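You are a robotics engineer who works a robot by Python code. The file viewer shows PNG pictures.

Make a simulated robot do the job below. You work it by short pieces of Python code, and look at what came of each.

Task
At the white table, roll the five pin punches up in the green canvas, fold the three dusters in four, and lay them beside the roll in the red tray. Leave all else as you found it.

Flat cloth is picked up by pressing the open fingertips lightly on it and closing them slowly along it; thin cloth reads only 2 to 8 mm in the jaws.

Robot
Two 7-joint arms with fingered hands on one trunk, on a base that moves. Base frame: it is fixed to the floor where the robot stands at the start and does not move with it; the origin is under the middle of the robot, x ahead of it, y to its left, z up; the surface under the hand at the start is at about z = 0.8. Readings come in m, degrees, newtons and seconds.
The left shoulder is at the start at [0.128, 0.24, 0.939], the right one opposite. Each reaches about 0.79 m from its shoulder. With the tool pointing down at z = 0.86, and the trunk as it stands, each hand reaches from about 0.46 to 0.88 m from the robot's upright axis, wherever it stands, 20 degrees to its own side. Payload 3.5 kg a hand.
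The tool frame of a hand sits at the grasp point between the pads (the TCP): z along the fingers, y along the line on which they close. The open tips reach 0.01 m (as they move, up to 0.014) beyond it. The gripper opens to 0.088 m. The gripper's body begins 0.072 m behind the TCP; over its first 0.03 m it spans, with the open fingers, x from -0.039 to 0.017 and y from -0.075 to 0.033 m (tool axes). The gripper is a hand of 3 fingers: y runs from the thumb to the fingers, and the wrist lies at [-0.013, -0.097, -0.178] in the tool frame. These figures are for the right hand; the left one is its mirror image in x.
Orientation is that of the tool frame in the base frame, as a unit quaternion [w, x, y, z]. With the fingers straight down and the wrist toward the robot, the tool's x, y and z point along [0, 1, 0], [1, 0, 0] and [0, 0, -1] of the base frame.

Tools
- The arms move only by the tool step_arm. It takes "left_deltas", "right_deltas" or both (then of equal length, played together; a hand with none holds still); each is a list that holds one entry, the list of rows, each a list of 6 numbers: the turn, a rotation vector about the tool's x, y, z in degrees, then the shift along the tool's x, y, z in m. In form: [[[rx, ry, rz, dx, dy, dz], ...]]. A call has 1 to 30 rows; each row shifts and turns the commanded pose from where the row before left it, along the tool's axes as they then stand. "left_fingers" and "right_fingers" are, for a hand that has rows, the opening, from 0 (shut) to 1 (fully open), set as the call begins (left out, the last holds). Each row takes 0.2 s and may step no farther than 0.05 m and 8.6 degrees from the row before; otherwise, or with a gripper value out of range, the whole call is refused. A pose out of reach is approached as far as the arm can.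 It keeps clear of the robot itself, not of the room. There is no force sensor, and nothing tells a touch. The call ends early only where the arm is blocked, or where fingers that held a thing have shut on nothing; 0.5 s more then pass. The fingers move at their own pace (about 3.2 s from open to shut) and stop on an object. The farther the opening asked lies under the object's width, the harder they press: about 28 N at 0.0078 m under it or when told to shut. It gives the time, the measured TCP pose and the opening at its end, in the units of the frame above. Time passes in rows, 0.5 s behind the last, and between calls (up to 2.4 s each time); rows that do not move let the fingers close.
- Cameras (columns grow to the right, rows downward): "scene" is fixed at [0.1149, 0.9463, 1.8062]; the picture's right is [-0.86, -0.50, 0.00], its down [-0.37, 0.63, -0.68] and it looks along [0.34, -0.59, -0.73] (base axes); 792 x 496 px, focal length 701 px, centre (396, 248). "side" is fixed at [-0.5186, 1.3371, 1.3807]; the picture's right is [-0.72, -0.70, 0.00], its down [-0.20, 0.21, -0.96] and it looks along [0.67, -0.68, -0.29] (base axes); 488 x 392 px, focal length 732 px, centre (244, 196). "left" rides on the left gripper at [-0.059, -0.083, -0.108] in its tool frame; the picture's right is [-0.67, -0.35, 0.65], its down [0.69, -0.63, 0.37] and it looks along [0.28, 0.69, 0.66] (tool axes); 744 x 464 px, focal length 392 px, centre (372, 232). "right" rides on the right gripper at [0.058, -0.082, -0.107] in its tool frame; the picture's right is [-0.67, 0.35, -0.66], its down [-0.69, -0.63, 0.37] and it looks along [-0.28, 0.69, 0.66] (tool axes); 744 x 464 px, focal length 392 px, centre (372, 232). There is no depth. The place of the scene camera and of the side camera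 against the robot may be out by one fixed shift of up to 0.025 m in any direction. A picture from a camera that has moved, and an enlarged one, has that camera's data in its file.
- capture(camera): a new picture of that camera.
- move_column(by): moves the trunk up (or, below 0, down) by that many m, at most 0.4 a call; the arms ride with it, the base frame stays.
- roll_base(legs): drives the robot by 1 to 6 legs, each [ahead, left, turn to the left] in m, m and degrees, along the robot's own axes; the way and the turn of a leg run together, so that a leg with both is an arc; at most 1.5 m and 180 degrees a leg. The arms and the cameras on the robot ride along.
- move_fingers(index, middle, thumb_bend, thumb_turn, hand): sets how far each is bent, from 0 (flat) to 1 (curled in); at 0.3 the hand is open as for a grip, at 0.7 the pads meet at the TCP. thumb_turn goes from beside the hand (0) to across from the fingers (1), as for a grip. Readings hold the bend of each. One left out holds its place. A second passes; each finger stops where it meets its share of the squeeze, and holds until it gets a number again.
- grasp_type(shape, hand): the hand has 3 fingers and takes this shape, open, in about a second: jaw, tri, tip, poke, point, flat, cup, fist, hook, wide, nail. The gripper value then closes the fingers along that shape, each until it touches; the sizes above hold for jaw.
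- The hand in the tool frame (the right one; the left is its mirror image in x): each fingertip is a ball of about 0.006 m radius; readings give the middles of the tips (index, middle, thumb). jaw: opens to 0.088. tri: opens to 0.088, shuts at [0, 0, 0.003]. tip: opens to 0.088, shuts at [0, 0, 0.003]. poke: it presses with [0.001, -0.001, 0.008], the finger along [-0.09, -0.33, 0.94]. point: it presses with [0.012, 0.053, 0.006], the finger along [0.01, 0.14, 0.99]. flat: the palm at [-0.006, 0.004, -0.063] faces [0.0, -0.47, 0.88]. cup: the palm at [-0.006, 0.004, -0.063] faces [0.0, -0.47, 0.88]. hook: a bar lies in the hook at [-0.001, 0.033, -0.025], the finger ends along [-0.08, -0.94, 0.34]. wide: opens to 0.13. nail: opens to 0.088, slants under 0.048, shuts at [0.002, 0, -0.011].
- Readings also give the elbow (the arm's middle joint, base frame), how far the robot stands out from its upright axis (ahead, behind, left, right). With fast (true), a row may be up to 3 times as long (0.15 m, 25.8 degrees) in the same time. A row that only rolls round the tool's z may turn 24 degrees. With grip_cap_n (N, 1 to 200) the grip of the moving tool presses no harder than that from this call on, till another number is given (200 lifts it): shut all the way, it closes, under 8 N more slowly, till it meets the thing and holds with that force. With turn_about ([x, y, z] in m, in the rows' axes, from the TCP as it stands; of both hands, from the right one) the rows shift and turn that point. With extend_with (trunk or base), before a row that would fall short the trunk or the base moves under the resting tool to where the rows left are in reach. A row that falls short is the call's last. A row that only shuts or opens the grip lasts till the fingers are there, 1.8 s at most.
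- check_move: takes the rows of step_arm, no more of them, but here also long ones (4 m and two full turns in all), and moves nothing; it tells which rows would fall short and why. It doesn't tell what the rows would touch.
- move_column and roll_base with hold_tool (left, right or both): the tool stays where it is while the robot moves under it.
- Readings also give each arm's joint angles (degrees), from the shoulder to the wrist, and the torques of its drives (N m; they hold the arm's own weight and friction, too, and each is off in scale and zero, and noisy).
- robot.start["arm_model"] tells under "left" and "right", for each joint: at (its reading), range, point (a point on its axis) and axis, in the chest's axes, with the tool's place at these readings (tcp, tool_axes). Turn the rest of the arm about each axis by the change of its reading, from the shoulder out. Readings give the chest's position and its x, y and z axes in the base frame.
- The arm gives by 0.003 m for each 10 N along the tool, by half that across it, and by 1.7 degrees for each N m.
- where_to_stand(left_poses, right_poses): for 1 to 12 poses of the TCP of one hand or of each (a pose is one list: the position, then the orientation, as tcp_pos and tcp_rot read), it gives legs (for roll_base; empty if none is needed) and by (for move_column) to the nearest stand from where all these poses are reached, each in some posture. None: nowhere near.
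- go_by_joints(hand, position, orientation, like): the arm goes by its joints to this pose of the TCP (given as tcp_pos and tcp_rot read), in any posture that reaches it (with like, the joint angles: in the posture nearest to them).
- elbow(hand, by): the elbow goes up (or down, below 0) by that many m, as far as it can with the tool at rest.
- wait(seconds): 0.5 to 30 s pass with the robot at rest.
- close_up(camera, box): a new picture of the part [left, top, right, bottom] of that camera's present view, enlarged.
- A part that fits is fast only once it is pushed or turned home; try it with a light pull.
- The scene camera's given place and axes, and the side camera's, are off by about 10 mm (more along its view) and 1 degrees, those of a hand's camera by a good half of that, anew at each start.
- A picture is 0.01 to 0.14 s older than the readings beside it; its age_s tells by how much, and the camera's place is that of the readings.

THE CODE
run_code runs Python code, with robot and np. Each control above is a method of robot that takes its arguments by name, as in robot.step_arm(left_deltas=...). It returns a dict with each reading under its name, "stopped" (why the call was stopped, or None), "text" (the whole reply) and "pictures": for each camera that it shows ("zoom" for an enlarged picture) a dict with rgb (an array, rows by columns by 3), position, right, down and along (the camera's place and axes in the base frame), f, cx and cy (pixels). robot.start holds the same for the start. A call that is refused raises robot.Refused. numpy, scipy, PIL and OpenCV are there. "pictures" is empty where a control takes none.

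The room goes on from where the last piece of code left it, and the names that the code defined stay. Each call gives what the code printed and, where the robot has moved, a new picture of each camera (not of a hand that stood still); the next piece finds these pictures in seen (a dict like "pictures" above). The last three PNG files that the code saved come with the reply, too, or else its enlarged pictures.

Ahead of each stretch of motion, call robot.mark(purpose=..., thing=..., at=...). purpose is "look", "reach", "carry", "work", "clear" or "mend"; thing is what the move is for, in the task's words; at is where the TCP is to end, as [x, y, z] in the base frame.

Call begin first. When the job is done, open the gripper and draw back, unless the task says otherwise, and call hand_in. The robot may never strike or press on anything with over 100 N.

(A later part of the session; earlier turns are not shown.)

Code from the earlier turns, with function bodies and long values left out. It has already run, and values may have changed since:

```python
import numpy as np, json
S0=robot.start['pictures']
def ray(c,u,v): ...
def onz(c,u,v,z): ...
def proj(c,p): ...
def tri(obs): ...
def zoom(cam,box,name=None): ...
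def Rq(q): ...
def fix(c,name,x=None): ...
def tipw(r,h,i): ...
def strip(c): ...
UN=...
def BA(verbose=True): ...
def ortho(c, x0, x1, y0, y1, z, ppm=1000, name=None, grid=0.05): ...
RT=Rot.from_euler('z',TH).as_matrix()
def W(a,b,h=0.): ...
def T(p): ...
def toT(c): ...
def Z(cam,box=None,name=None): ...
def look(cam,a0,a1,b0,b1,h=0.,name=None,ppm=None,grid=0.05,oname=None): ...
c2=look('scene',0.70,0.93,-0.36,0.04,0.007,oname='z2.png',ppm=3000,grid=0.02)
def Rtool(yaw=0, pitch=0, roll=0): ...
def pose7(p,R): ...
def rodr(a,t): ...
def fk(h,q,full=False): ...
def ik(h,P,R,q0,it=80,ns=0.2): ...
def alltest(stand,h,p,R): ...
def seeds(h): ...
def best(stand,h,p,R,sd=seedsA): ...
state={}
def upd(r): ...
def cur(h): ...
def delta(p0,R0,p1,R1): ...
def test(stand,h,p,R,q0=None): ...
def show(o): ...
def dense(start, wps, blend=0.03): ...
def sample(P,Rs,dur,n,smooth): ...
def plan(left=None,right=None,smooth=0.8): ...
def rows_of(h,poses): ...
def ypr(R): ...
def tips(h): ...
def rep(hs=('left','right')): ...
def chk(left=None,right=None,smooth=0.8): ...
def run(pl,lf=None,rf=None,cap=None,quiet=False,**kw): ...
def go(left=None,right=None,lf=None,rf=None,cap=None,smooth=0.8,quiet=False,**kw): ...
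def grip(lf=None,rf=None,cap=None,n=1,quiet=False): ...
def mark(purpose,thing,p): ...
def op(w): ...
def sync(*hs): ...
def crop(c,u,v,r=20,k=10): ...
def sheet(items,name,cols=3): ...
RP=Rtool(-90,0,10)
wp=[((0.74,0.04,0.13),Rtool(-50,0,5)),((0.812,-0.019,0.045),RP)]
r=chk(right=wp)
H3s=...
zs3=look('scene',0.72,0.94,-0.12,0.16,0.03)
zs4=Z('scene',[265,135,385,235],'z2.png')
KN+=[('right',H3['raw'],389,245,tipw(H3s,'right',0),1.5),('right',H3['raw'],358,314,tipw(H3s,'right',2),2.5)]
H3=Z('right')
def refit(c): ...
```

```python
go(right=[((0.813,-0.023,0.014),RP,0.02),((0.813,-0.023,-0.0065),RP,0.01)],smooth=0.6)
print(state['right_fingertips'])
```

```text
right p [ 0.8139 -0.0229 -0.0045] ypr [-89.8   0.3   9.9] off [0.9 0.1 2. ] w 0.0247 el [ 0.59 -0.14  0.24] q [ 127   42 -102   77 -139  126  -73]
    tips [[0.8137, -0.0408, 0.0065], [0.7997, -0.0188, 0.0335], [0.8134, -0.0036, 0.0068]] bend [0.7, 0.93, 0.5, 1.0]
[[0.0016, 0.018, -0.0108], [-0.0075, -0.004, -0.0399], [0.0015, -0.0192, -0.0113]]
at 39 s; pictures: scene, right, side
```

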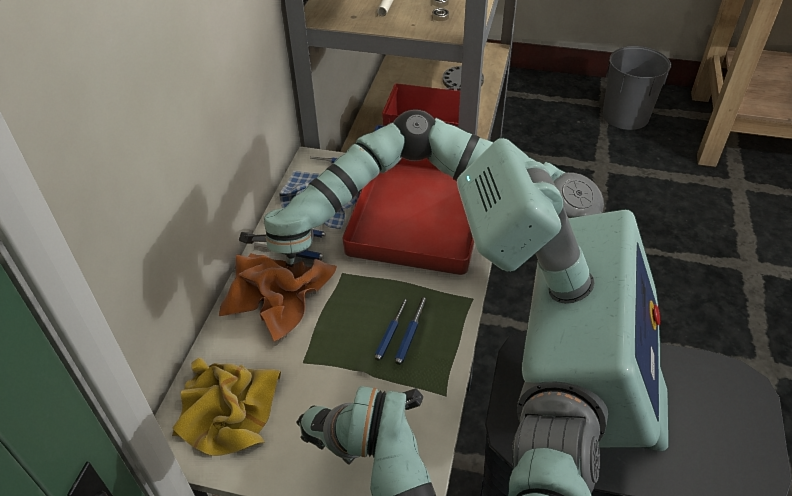

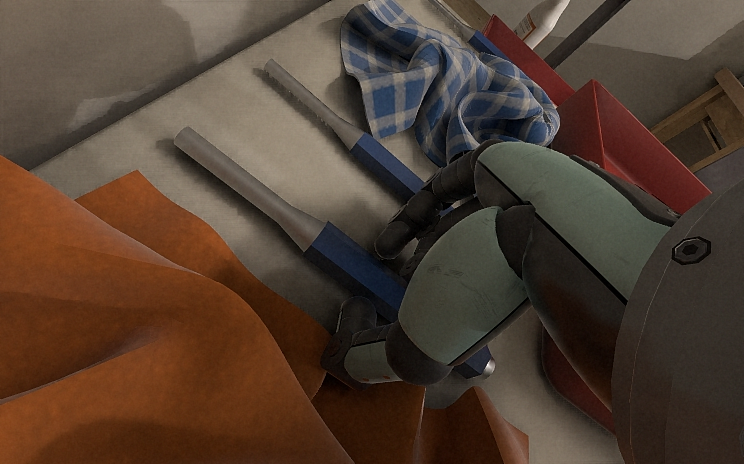

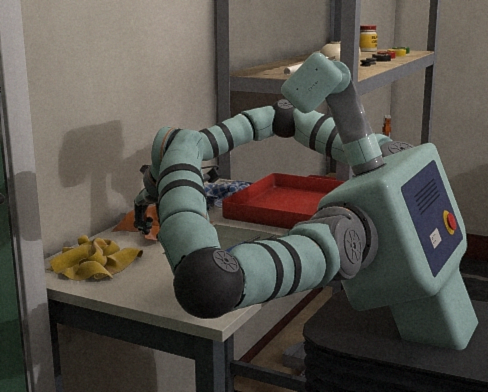

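```python
grip(rf=0.0,cap=6)
if state['right_gripper_width']>0.009 and tips('right')[[0,2],2].max()<0.0075:
    mark('carry','pin punch',(0.558,0.11,0.015))
    go(right=[((0.813,-0.023,0.03),RP,0.008)],smooth=0.6)
print(state['right_fingertips'])
look('scene',0.72,0.94,-0.12,0.16,0.03,'z2.png')
```

```text
right p [ 0.8134 -0.0218 -0.0052] ypr [-89.8   0.3   9.8] off [0.4 1.2 1.3] w 0.0106 el [ 0.59 -0.14  0.24] q [ 127   42 -102   78 -139  126  -73]
    tips [[0.8151, -0.0305, 0.0057], [0.7985, -0.0184, 0.0365], [0.8128, -0.0065, 0.0071]] bend [0.74, 0.96, 0.5, 1.0]
right p [ 0.8123 -0.0239  0.0313] ypr [-89.9   0.2   9.8] off [-0.7 -0.9  1.3] w 0.008 el [ 0.58 -0.14  0.26] q [ 132   43 -104   78 -137  128  -77]
    tips [[0.8136, -0.0319, 0.042], [0.7975, -0.0208, 0.078], [0.813, -0.0095, 0.0419]] bend [0.74, 1.0, 0.5, 1.0]
[[0.0031, 0.0081, -0.0103], [-0.0066, -0.0029, -0.0485], [0.0025, -0.0143, -0.0104]]
at 43 s; pictures: scene, right, side, z2.png
```

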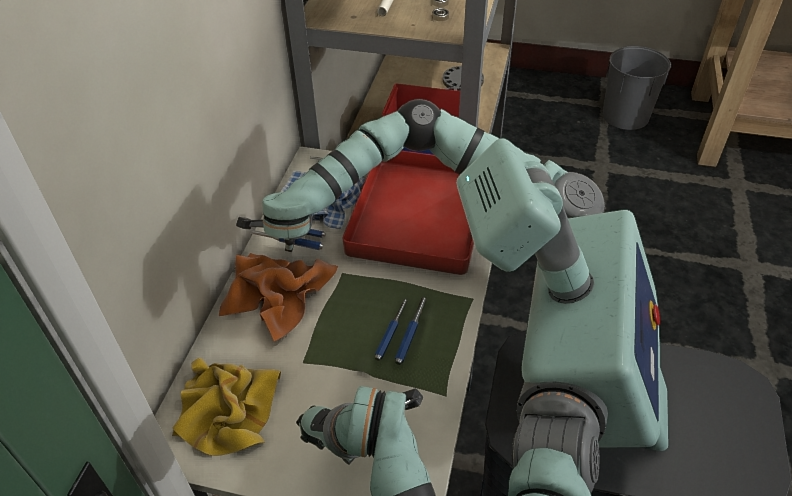

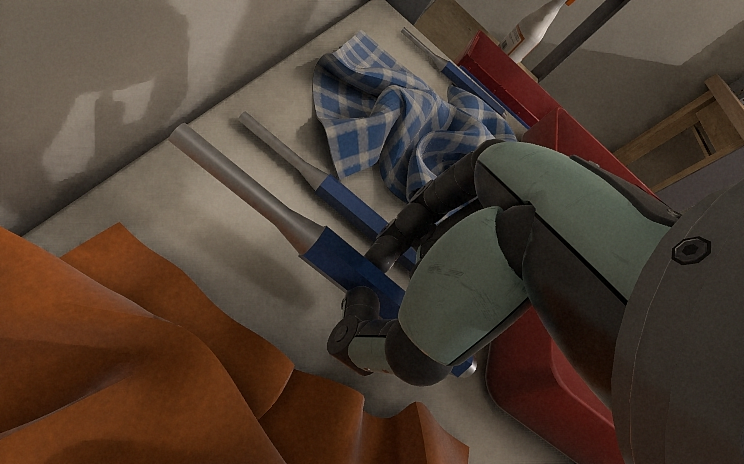

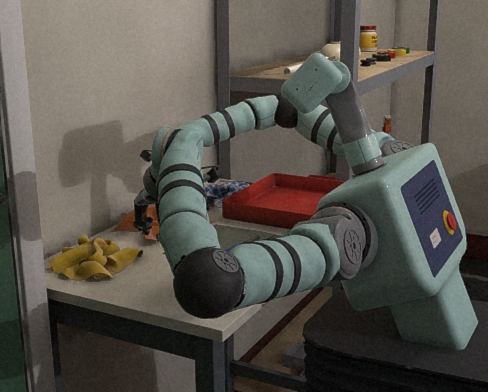

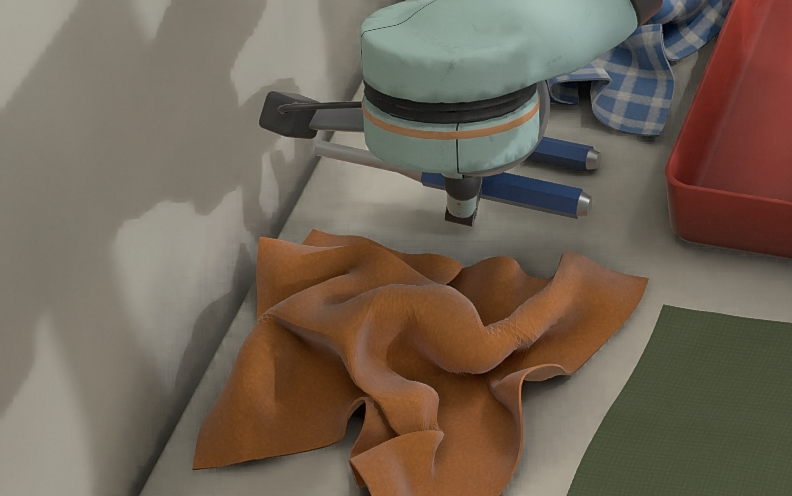

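```python
go(right=[((0.79,-0.012,0.058),Rtool(-82,0,10),0.02),((0.60,0.10,0.055),Rtool(-14,0,10),0.025),((0.562,0.112,0.035),Rtool(-5.5,0,10),0.018)],smooth=1.0)
print(state['right_fingertips'])
H=Z('right');ortho(H,0.48,0.64,0.0,0.24,0.010,4000,'z1.png',0.02);ortho(H,0.48,0.64,0.0,0.24,0.047,4000,'z2.png',0.02)
look('scene',0.50,0.62,0.02,0.22,0.02,'z3.png')
```

```text
right p [0.5612 0.1116 0.0366] ypr [-5.5 -0.4 10.1] off [-0.8 -0.4  1.6] w 0.008 el [ 0.56 -0.18  0.29] q [ 135   51  -84  144 -141  106  -80]
    tips [[0.5695, 0.112, 0.0472], [0.5572, 0.0969, 0.0832], [0.5467, 0.1115, 0.0479]] bend [0.74, 1.0, 0.5, 1.0]
[[0.0031, 0.0081, -0.0103], [-0.0066, -0.0029, -0.0485], [0.0005, -0.0145, -0.0113]]
at 47 s; pictures: scene, right, side, z1.png, z2.png, z3.png
```

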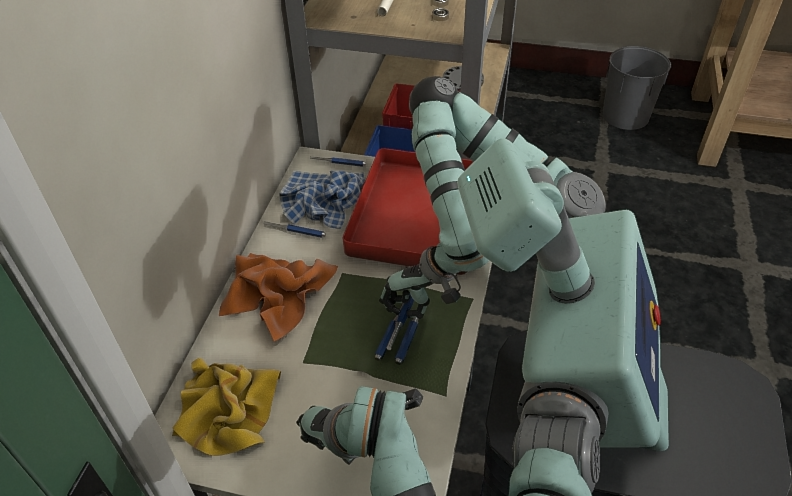

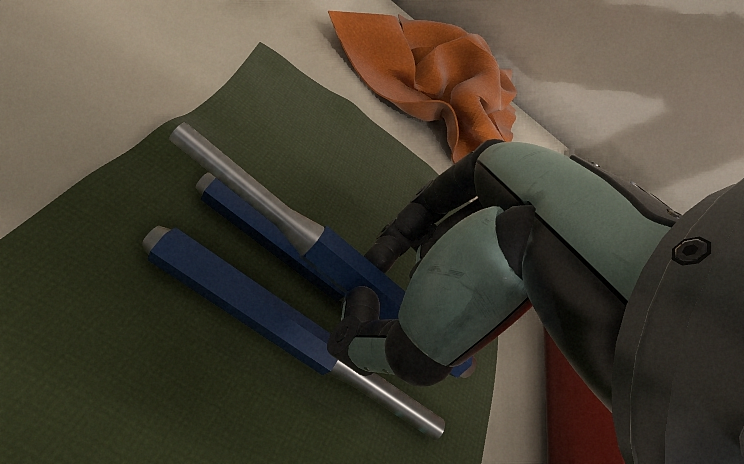

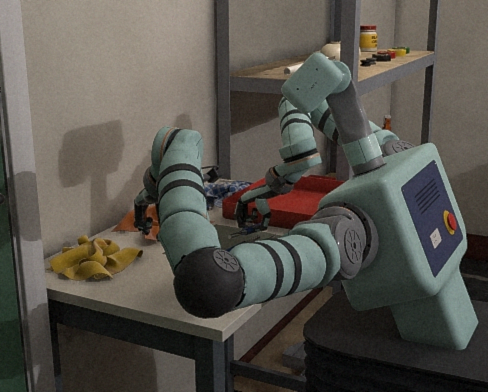

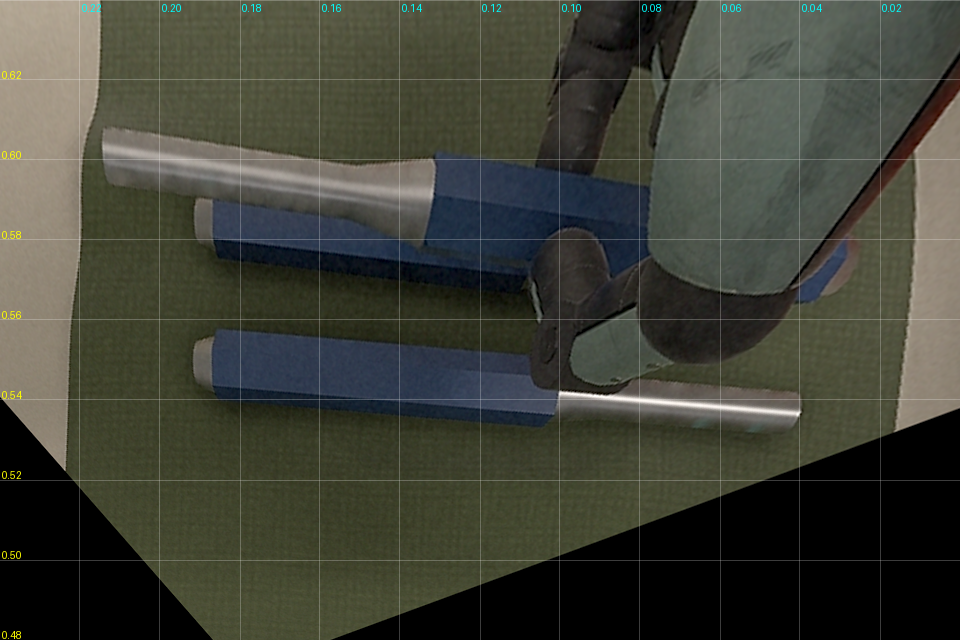

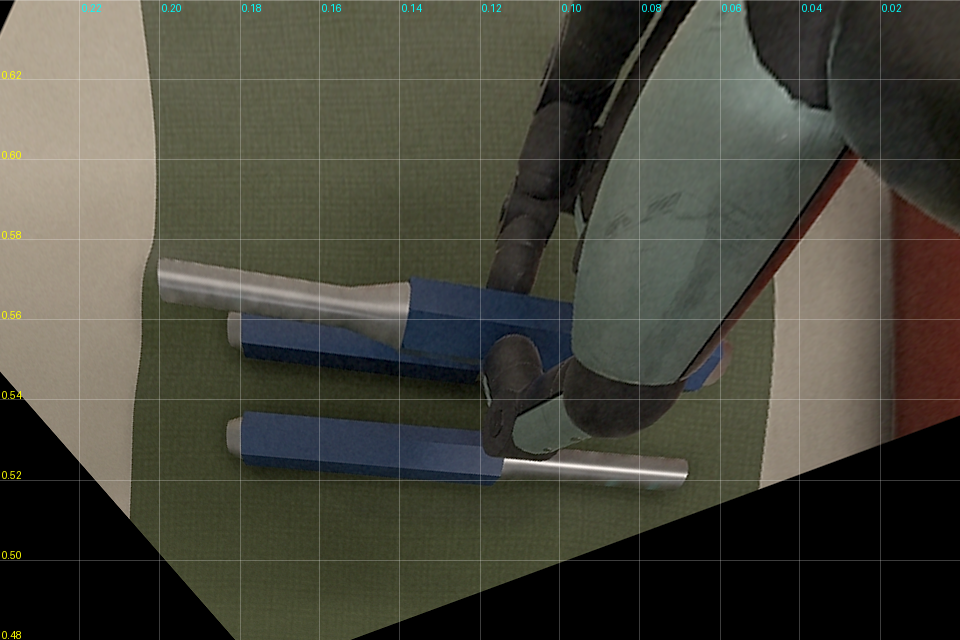

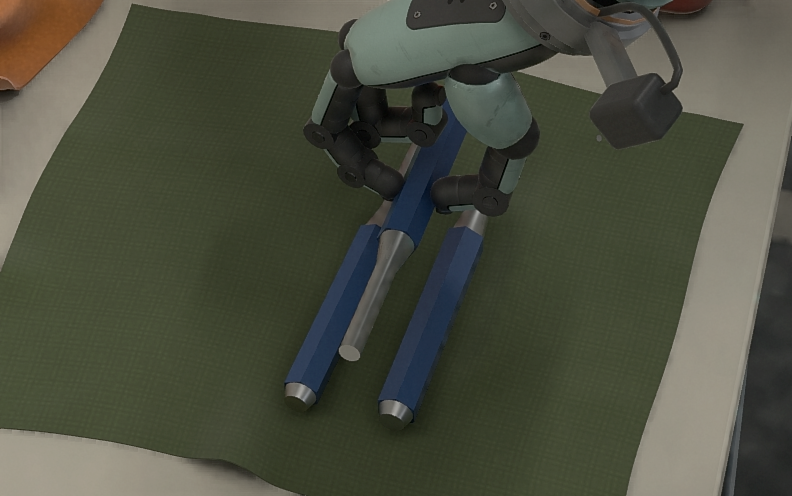

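```python
go(right=[((0.562,0.112,0.011),Rtool(-4.5,0,10),0.01)],smooth=0.6)
mark('clear','pin punch',(0.562,0.112,0.04))
grip(rf=op(0.025),quiet=True)
mark('reach','pin punch',(0.819,-0.082,-0.005))
RP4=Rtool(-92,0,12)
go(right=[((0.565,0.11,0.04),Rtool(-6,0,10),0.02),((0.62,0.075,0.075),Rtool(-25,0,10)),((0.78,-0.06,0.065),Rtool(-80,0,12)),((0.817,-0.081,0.035),RP4,0.03)])
H=Z('right');ortho(H,0.72,0.92,-0.16,0.0,0.006,4500,'z1.png',0.02)
look('scene',0.50,0.62,0.02,0.22,0.01,'z3.png',oname='z2.png',ppm=4000,grid=0.02)
```

```text
right p [0.5621 0.1119 0.0121] ypr [-4.2 -0.   9.9] off [ 0.1 -0.1  1.1] w 0.008 el [ 0.59 -0.18  0.19] q [ 114   46  -70  144 -164  130  -99]
    tips [[0.5703, 0.1126, 0.0228], [0.5582, 0.0973, 0.0588], [0.5476, 0.1115, 0.0233]] bend [0.74, 1.0, 0.5, 1.0]
right p [ 0.816  -0.0817  0.0361] ypr [-92.   -0.1  11.6] off [-1.  -0.7  1.1] w 0.0251 el [ 0.57 -0.19  0.26] q [ 131   52 -103   82 -140  127  -77]
    tips [[0.8153, -0.1005, 0.0465], [0.8009, -0.0776, 0.074], [0.8161, -0.0618, 0.0474]] bend [0.7, 0.93, 0.5, 1.0]
at 53 s; pictures: scene, right, side, z1.png, z3.png, z2.png
```

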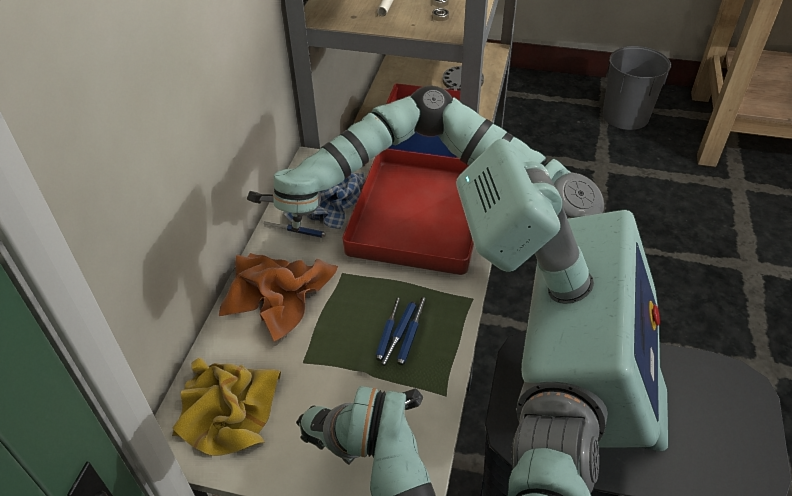

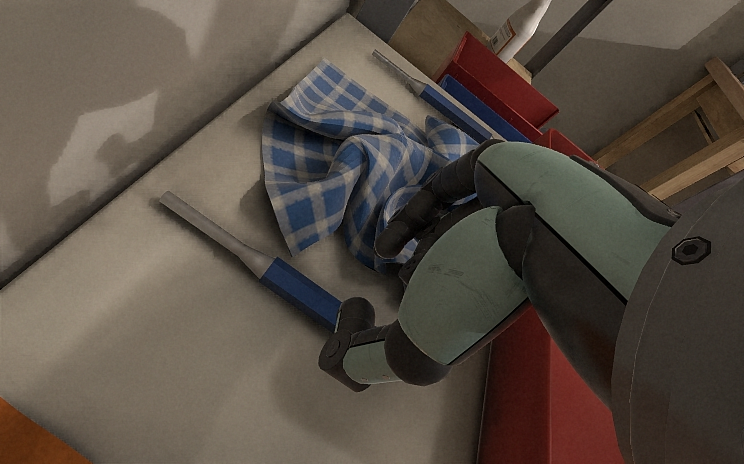

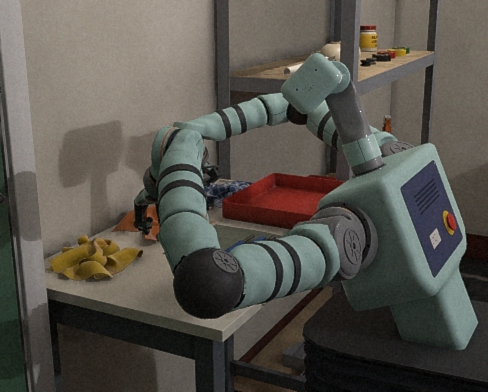

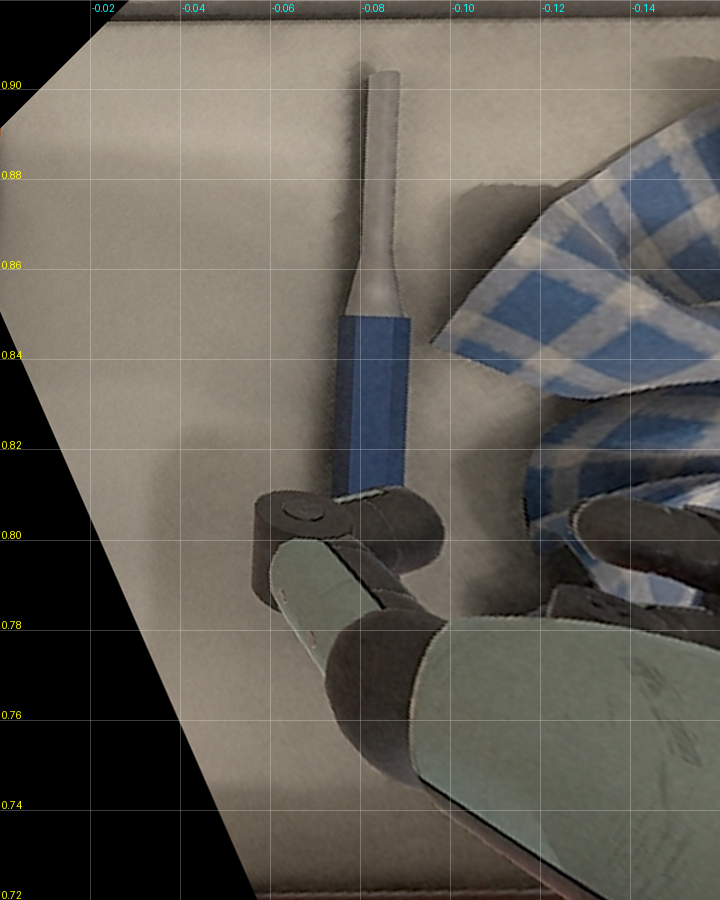

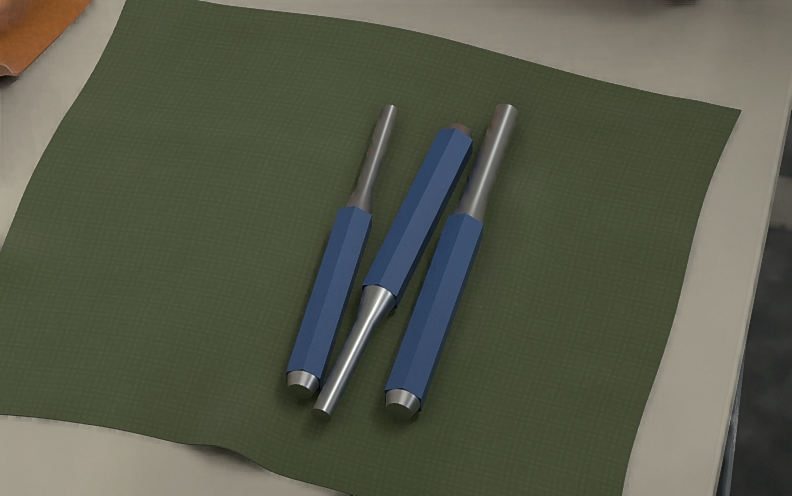

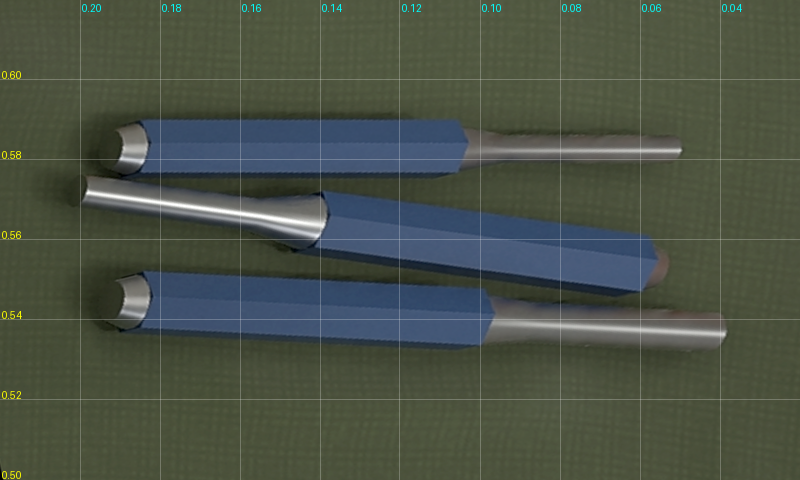

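```python
go(right=[((0.8195,-0.082,0.012),RP4,0.02),((0.8195,-0.082,-0.0068),RP4,0.01)],smooth=0.6)
grip(rf=0.0,cap=6)
if state['right_gripper_width']>0.008 and tips('right')[[0,2],2].max()<0.0075:
    mark('carry','pin punch',(0.555,0.11,0.022))
    go(right=[((0.819,-0.082,0.03),RP4,0.008)],smooth=0.6)
print(state['right_fingertips'])
```

```text
right p [ 0.819  -0.0824 -0.0046] ypr [-92.   -0.   11.7] off [-0.5 -0.4  2.2] w 0.0251 el [ 0.58 -0.19  0.24] q [ 126   50 -102   83 -141  123  -72]
    tips [[0.8183, -0.1012, 0.0058], [0.8039, -0.0783, 0.0333], [0.8191, -0.0625, 0.0067]] bend [0.7, 0.93, 0.5, 1.0]
right p [ 0.8191 -0.0822 -0.0049] ypr [-91.9  -0.1  11.7] off [-0.4 -0.2  1.9] w 0.0099 el [ 0.58 -0.19  0.24] q [ 126   50 -102   83 -141  123  -72]
    tips [[0.8194, -0.0902, 0.0067], [0.8038, -0.0786, 0.037], [0.8194, -0.0694, 0.0071]] bend [0.74, 0.96, 0.5, 1.0]
right p [ 0.8187 -0.0823  0.0314] ypr [-91.9  -0.1  11.7] off [-0.3 -0.3  1.4] w 0.0068 el [ 0.57 -0.19  0.26] q [ 131   51 -104   82 -140  126  -76]
    tips [[0.8193, -0.0901, 0.0416], [0.8025, -0.0783, 0.0761], [0.8189, -0.0695, 0.0434]] bend [0.74, 1.0, 0.5, 1.0]
[[0.0029, 0.0078, -0.0098], [-0.0069, -0.0036, -0.0471], [0.0023, -0.0128, -0.0117]]
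at 58 s; pictures: scene, right, side
```

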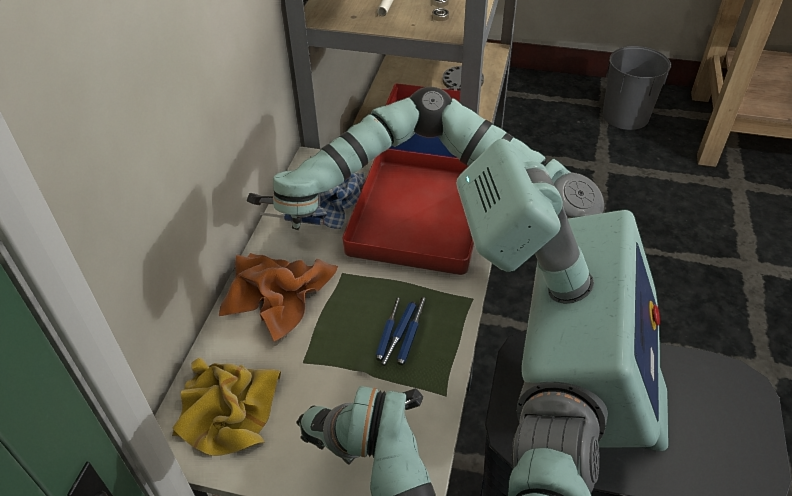

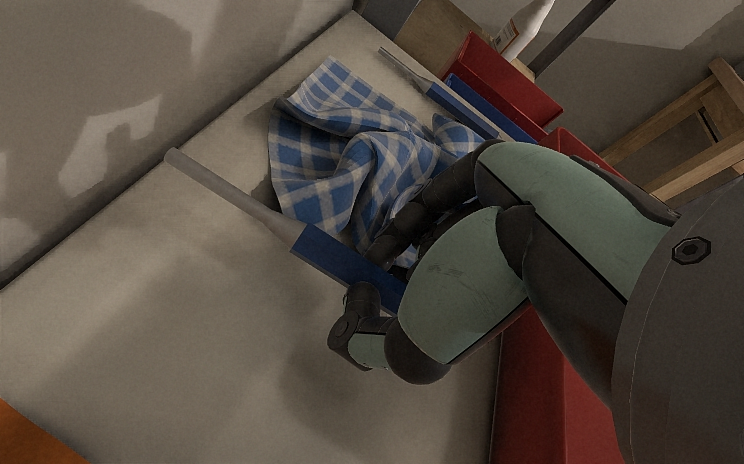

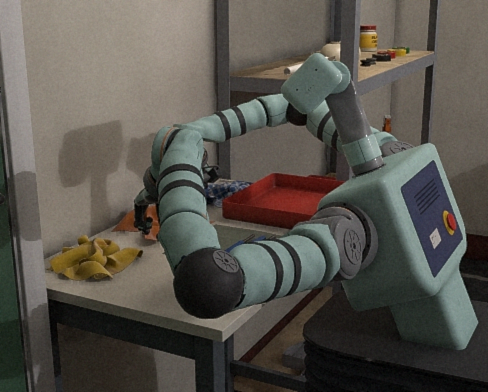

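```python
go(right=[((0.80,-0.068,0.068),Rtool(-86,0,12),0.02),((0.62,0.09,0.068),Rtool(-16,0,12),0.025),((0.577,0.114,0.04),Rtool(-5,0,12),0.018)],smooth=1.0)
print(state['right_fingertips'])
H=Z('right');ortho(H,0.48,0.64,0.0,0.24,0.051,4000,'z2.png',0.02)
look('scene',0.50,0.62,0.02,0.22,0.05,'z3.png',oname='z1.png',ppm=4000,grid=0.02)
```

```text
right p [0.5765 0.1134 0.0413] ypr [-5.3  0.1 12. ] off [-0.5 -0.6  1.3] w 0.0065 el [ 0.56 -0.19  0.29] q [ 135   53  -84  142 -141  103  -81]
    tips [[0.5832, 0.1135, 0.0519], [0.5739, 0.0961, 0.0887], [0.5639, 0.1151, 0.0543]] bend [0.74, 1.0, 0.5, 1.0]
[[0.0029, 0.0067, -0.0102], [-0.0072, -0.0009, -0.05], [0.0033, -0.0127, -0.0126]]
at 62 s; pictures: scene, right, side, z2.png, z3.png, z1.png
```

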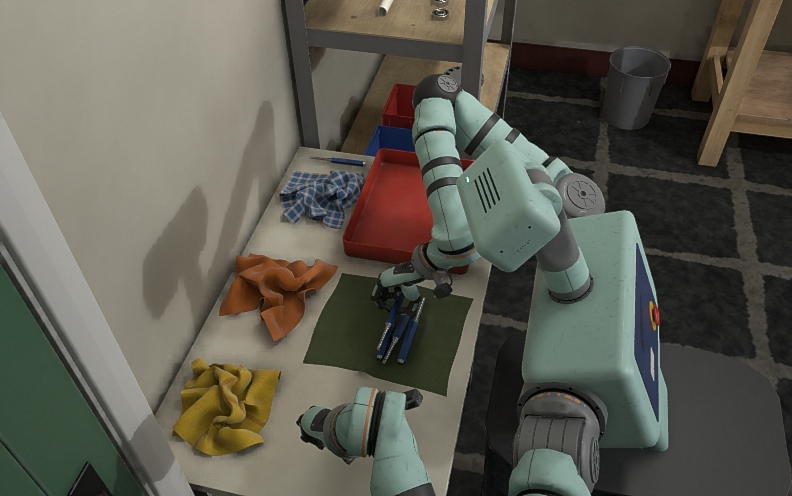

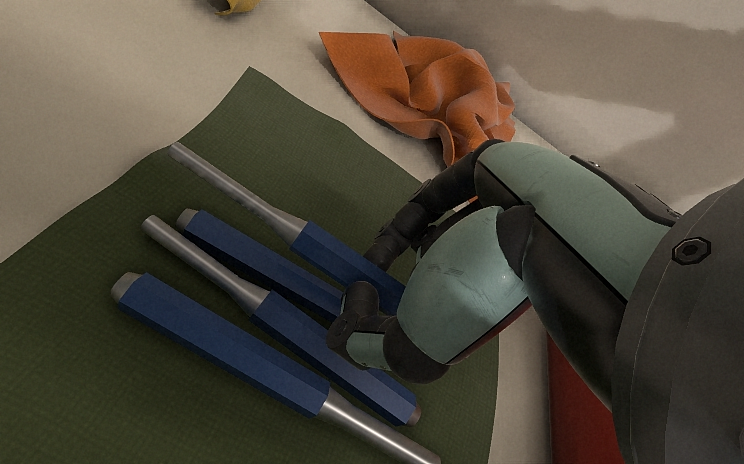

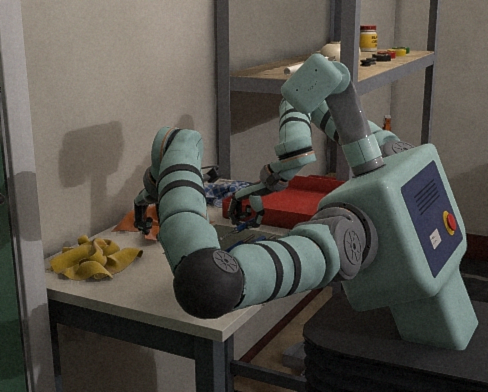

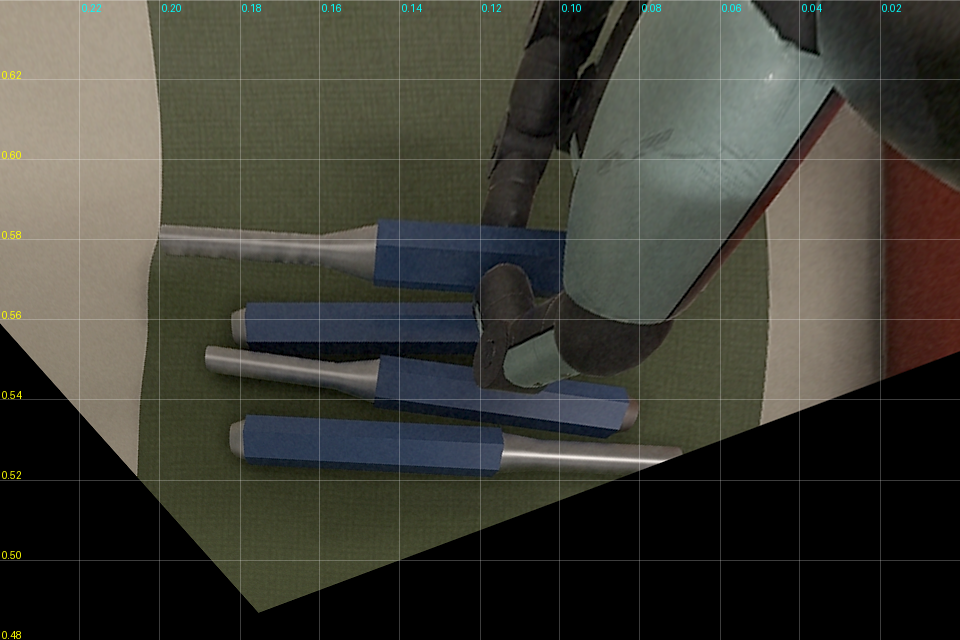

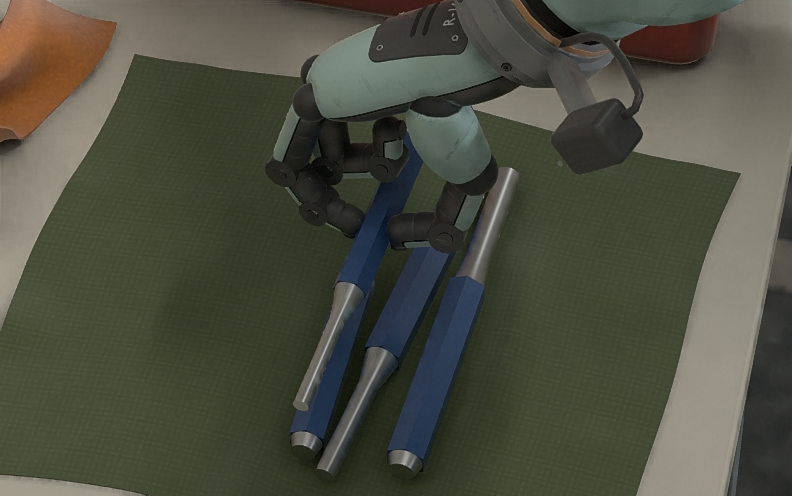

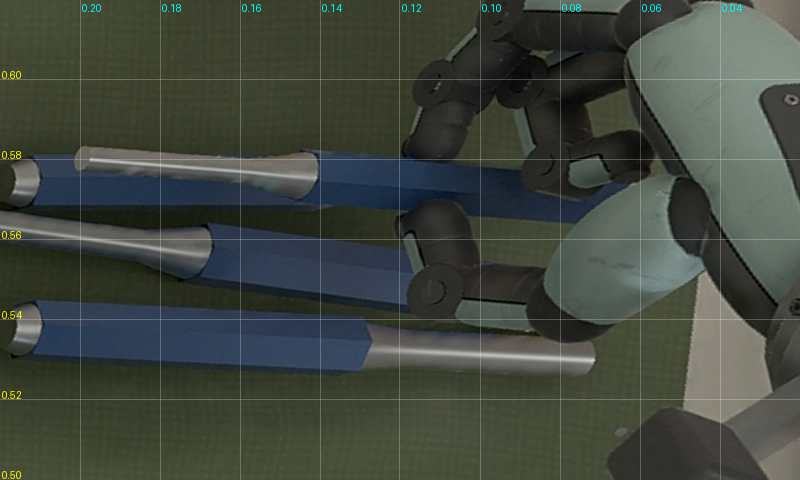

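```python
go(right=[((0.5755,0.114,0.0135),Rtool(-5,0,12),0.01)],smooth=0.6)
mark('clear','pin punch',(0.575,0.114,0.04))
grip(rf=op(0.023),quiet=True)
def chest():
    return T(state['chest position']),RT.T@np.array(state['chest axes']).T
def sim(h,wps,ns=0.0,every=3,q=None):
    cp,C=chest();q=np.array(state[h+'_joint angles']) if q is None else q
    ps=plan(**{h:wps})[h]
    for i,(p,R) in enumerate(ps):
        q,err,m,pts=ik(h,C.T@(p-cp),C.T@R,q,it=14,ns=ns)
        if i%every==0 or i==len(ps)-1: print(i,np.round(p,2),'err %.3f m %.0f'%(err,m),np.round(q).astype(int),'el',np.round(C@pts[3]+cp,2),'wr',np.round(C@pts[5]+cp,2))
RP5=Rtool(-88,0,10)
wp5=[((0.578,0.11,0.045),Rtool(-7,0,12),0.02),((0.63,0.07,0.085),Rtool(-28,0,10)),((0.77,-0.17,0.10),Rtool(-80,0,10)),((0.797,-0.305,0.07),RP5),((0.799,-0.312,0.035),RP5,0.025)]
sim('right',wp5);chk(right=wp5)
look('scene',0.50,0.62,0.02,0.22,0.02,'z3.png')
```

```text
right p [0.5754 0.1139 0.0147] ypr [-5.3  0.1 12. ] off [-0.1 -0.1  1.2] w 0.0065 el [ 0.57 -0.18  0.28] q [ 132   51  -88  143 -146  103  -77]
    tips [[0.5821, 0.114, 0.0253], [0.5729, 0.0966, 0.0621], [0.5628, 0.1157, 0.0277]] bend [0.74, 1.0, 0.5, 1.0]
0 [0.58 0.11 0.02] err 0.000 m 2 [ 132   51  -88  142 -146  102  -78] el [ 0.57 -0.18  0.28] wr [0.47 0.07 0.19]
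3 [0.6  0.09 0.07] err 0.000 m 7 [ 138   56  -86  137 -137  108  -82] el [ 0.55 -0.2   0.3 ] wr [0.5  0.07 0.24]
6 [0.66 0.02 0.09] err 0.000 m 16 [ 141   63  -91  128 -136  116  -84] el [ 0.53 -0.23  0.31] wr [0.55 0.05 0.26]
9 [ 0.71 -0.07  0.09] err 0.000 m 25 [ 141   71  -99  119 -139  120  -87] el [ 0.51 -0.27  0.31] wr [ 0.63 -0.01  0.27]
12 [ 0.77 -0.17  0.1 ] err 0.000 m 23 [ 140   74 -106  102 -141  123  -91] el [ 0.5  -0.28  0.3 ] wr [ 0.7  -0.08  0.27]
15 [ 0.79 -0.28  0.08] err 0.000 m 22 [ 134   80 -108   90 -142  115  -95] el [ 0.49 -0.31  0.27] wr [ 0.74 -0.18  0.25]
18 [ 0.8  -0.31  0.04] err 0.000 m 23 [ 127   81 -107   87 -141  107  -92] el [ 0.49 -0.32  0.25] wr [ 0.75 -0.22  0.21]
19 rows: every row is in reach
right fingertips at the last pose, as now bent (base frame): [[0.86, -0.093, 0.846], [0.839, -0.079, 0.874], [0.848, -0.059, 0.847]]
at 65 s; pictures: scene, right, side, z3.png
```

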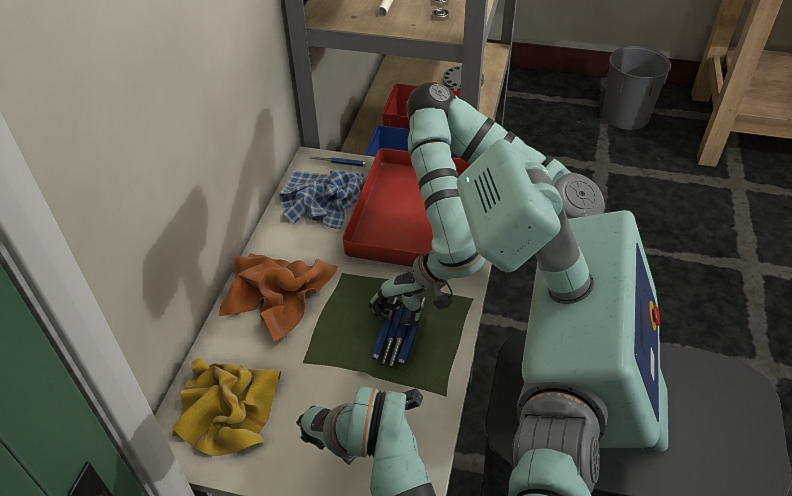

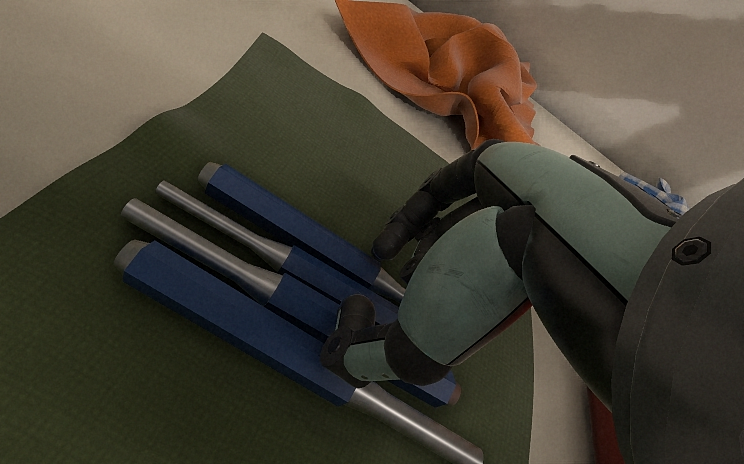

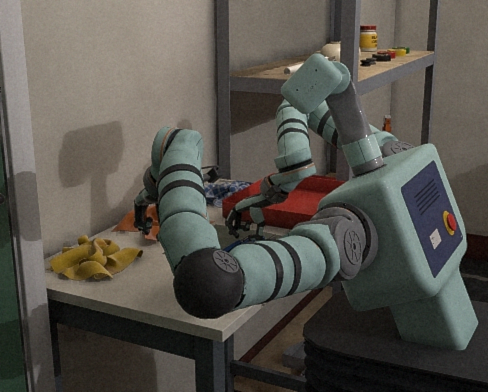

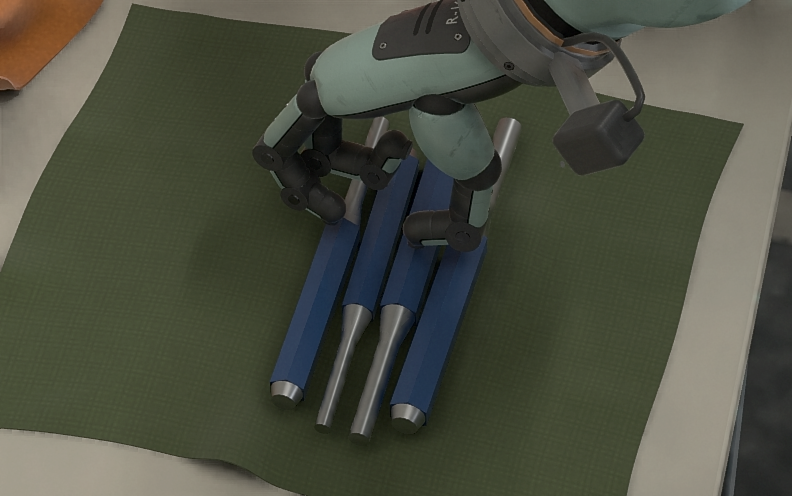

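```python
mark('reach','pin punch',(0.80,-0.313,-0.005))
go(right=[((0.578,0.11,0.045),Rtool(-7,0,12),0.02),((0.63,0.07,0.085),Rtool(-28,0,10)),((0.77,-0.15,0.095),Rtool(-80,0,10)),((0.79,-0.23,0.085),RP5)])
sim('right',[((0.797,-0.305,0.07),RP5),((0.799,-0.312,-0.005),RP5,0.025)])
look('scene',0.50,0.62,0.02,0.22,0.01,'z3.png',oname='z2.png',ppm=4000,grid=0.02)
```

```text
right p [ 0.7899 -0.2304  0.0862] ypr [-88.1  -0.    9.9] off [-0.1 -0.4  1.2] w 0.0224 el [ 0.5  -0.29  0.29] q [ 137   76 -108   92 -142  121  -92]
    tips [[0.7906, -0.2487, 0.0963], [0.7747, -0.2276, 0.1244], [0.7897, -0.2118, 0.0973]] bend [0.7, 0.93, 0.5, 1.0]
0 [ 0.79 -0.24  0.08] err 0.000 m 22 [ 136   76 -108   91 -142  119  -92] el [ 0.5  -0.29  0.28] wr [ 0.74 -0.15  0.26]
3 [ 0.8  -0.31  0.04] err 0.000 m 23 [ 128   81 -107   87 -141  109  -93] el [ 0.49 -0.32  0.26] wr [ 0.75 -0.21  0.22]
6 [ 0.8  -0.31 -0.  ] err 0.000 m 23 [ 121   80 -106   88 -141  103  -86] el [ 0.49 -0.32  0.24] wr [ 0.75 -0.22  0.17]
at 69 s; pictures: scene, right, side, z3.png, z2.png
```

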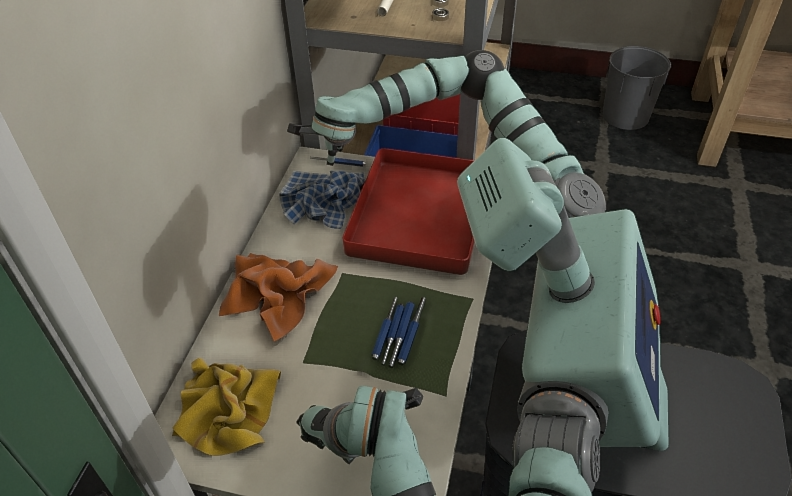

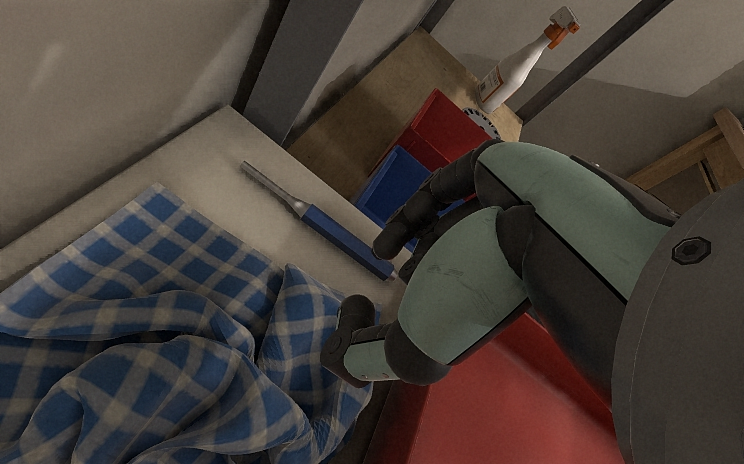

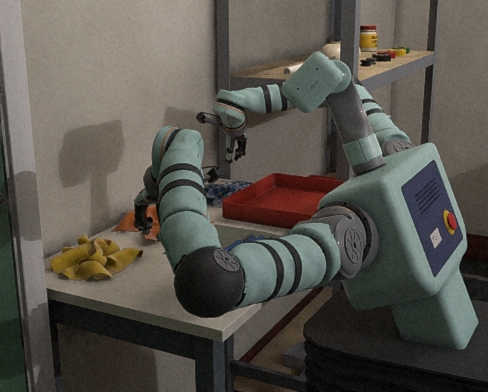

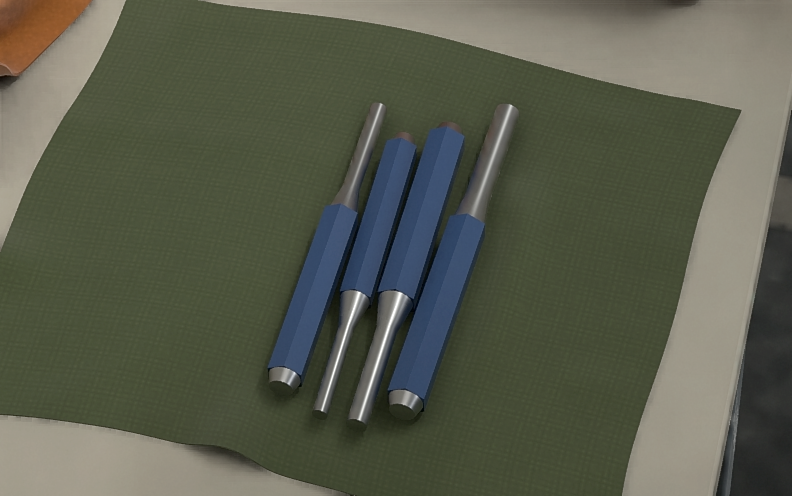

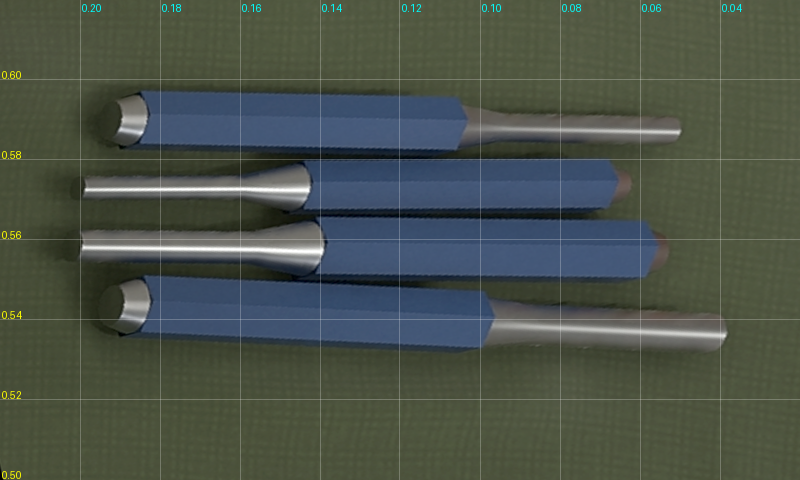

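```python
H=Z('right');ortho(H,0.72,0.92,-0.38,-0.22,0.006,4500,'z1.png',0.02)
go(right=[((0.797,-0.303,0.06),RP5),((0.799,-0.313,0.03),RP5,0.025)])
H=Z('right');ortho(H,0.72,0.92,-0.38,-0.22,0.006,4500,'z2.png',0.02)
```

```text
right p [ 0.7982 -0.3112  0.0318] ypr [-88.1  -0.    9.9] off [-0.8  1.8  1.8] w 0.0224 el [ 0.48 -0.32  0.25] q [ 127   82 -107   88 -141  107  -91]
    tips [[0.7988, -0.3295, 0.0419], [0.783, -0.3084, 0.07], [0.7979, -0.2926, 0.0429]] bend [0.7, 0.93, 0.5, 1.0]
at 70 s; pictures: scene, right, side, z1.png, z2.png
```

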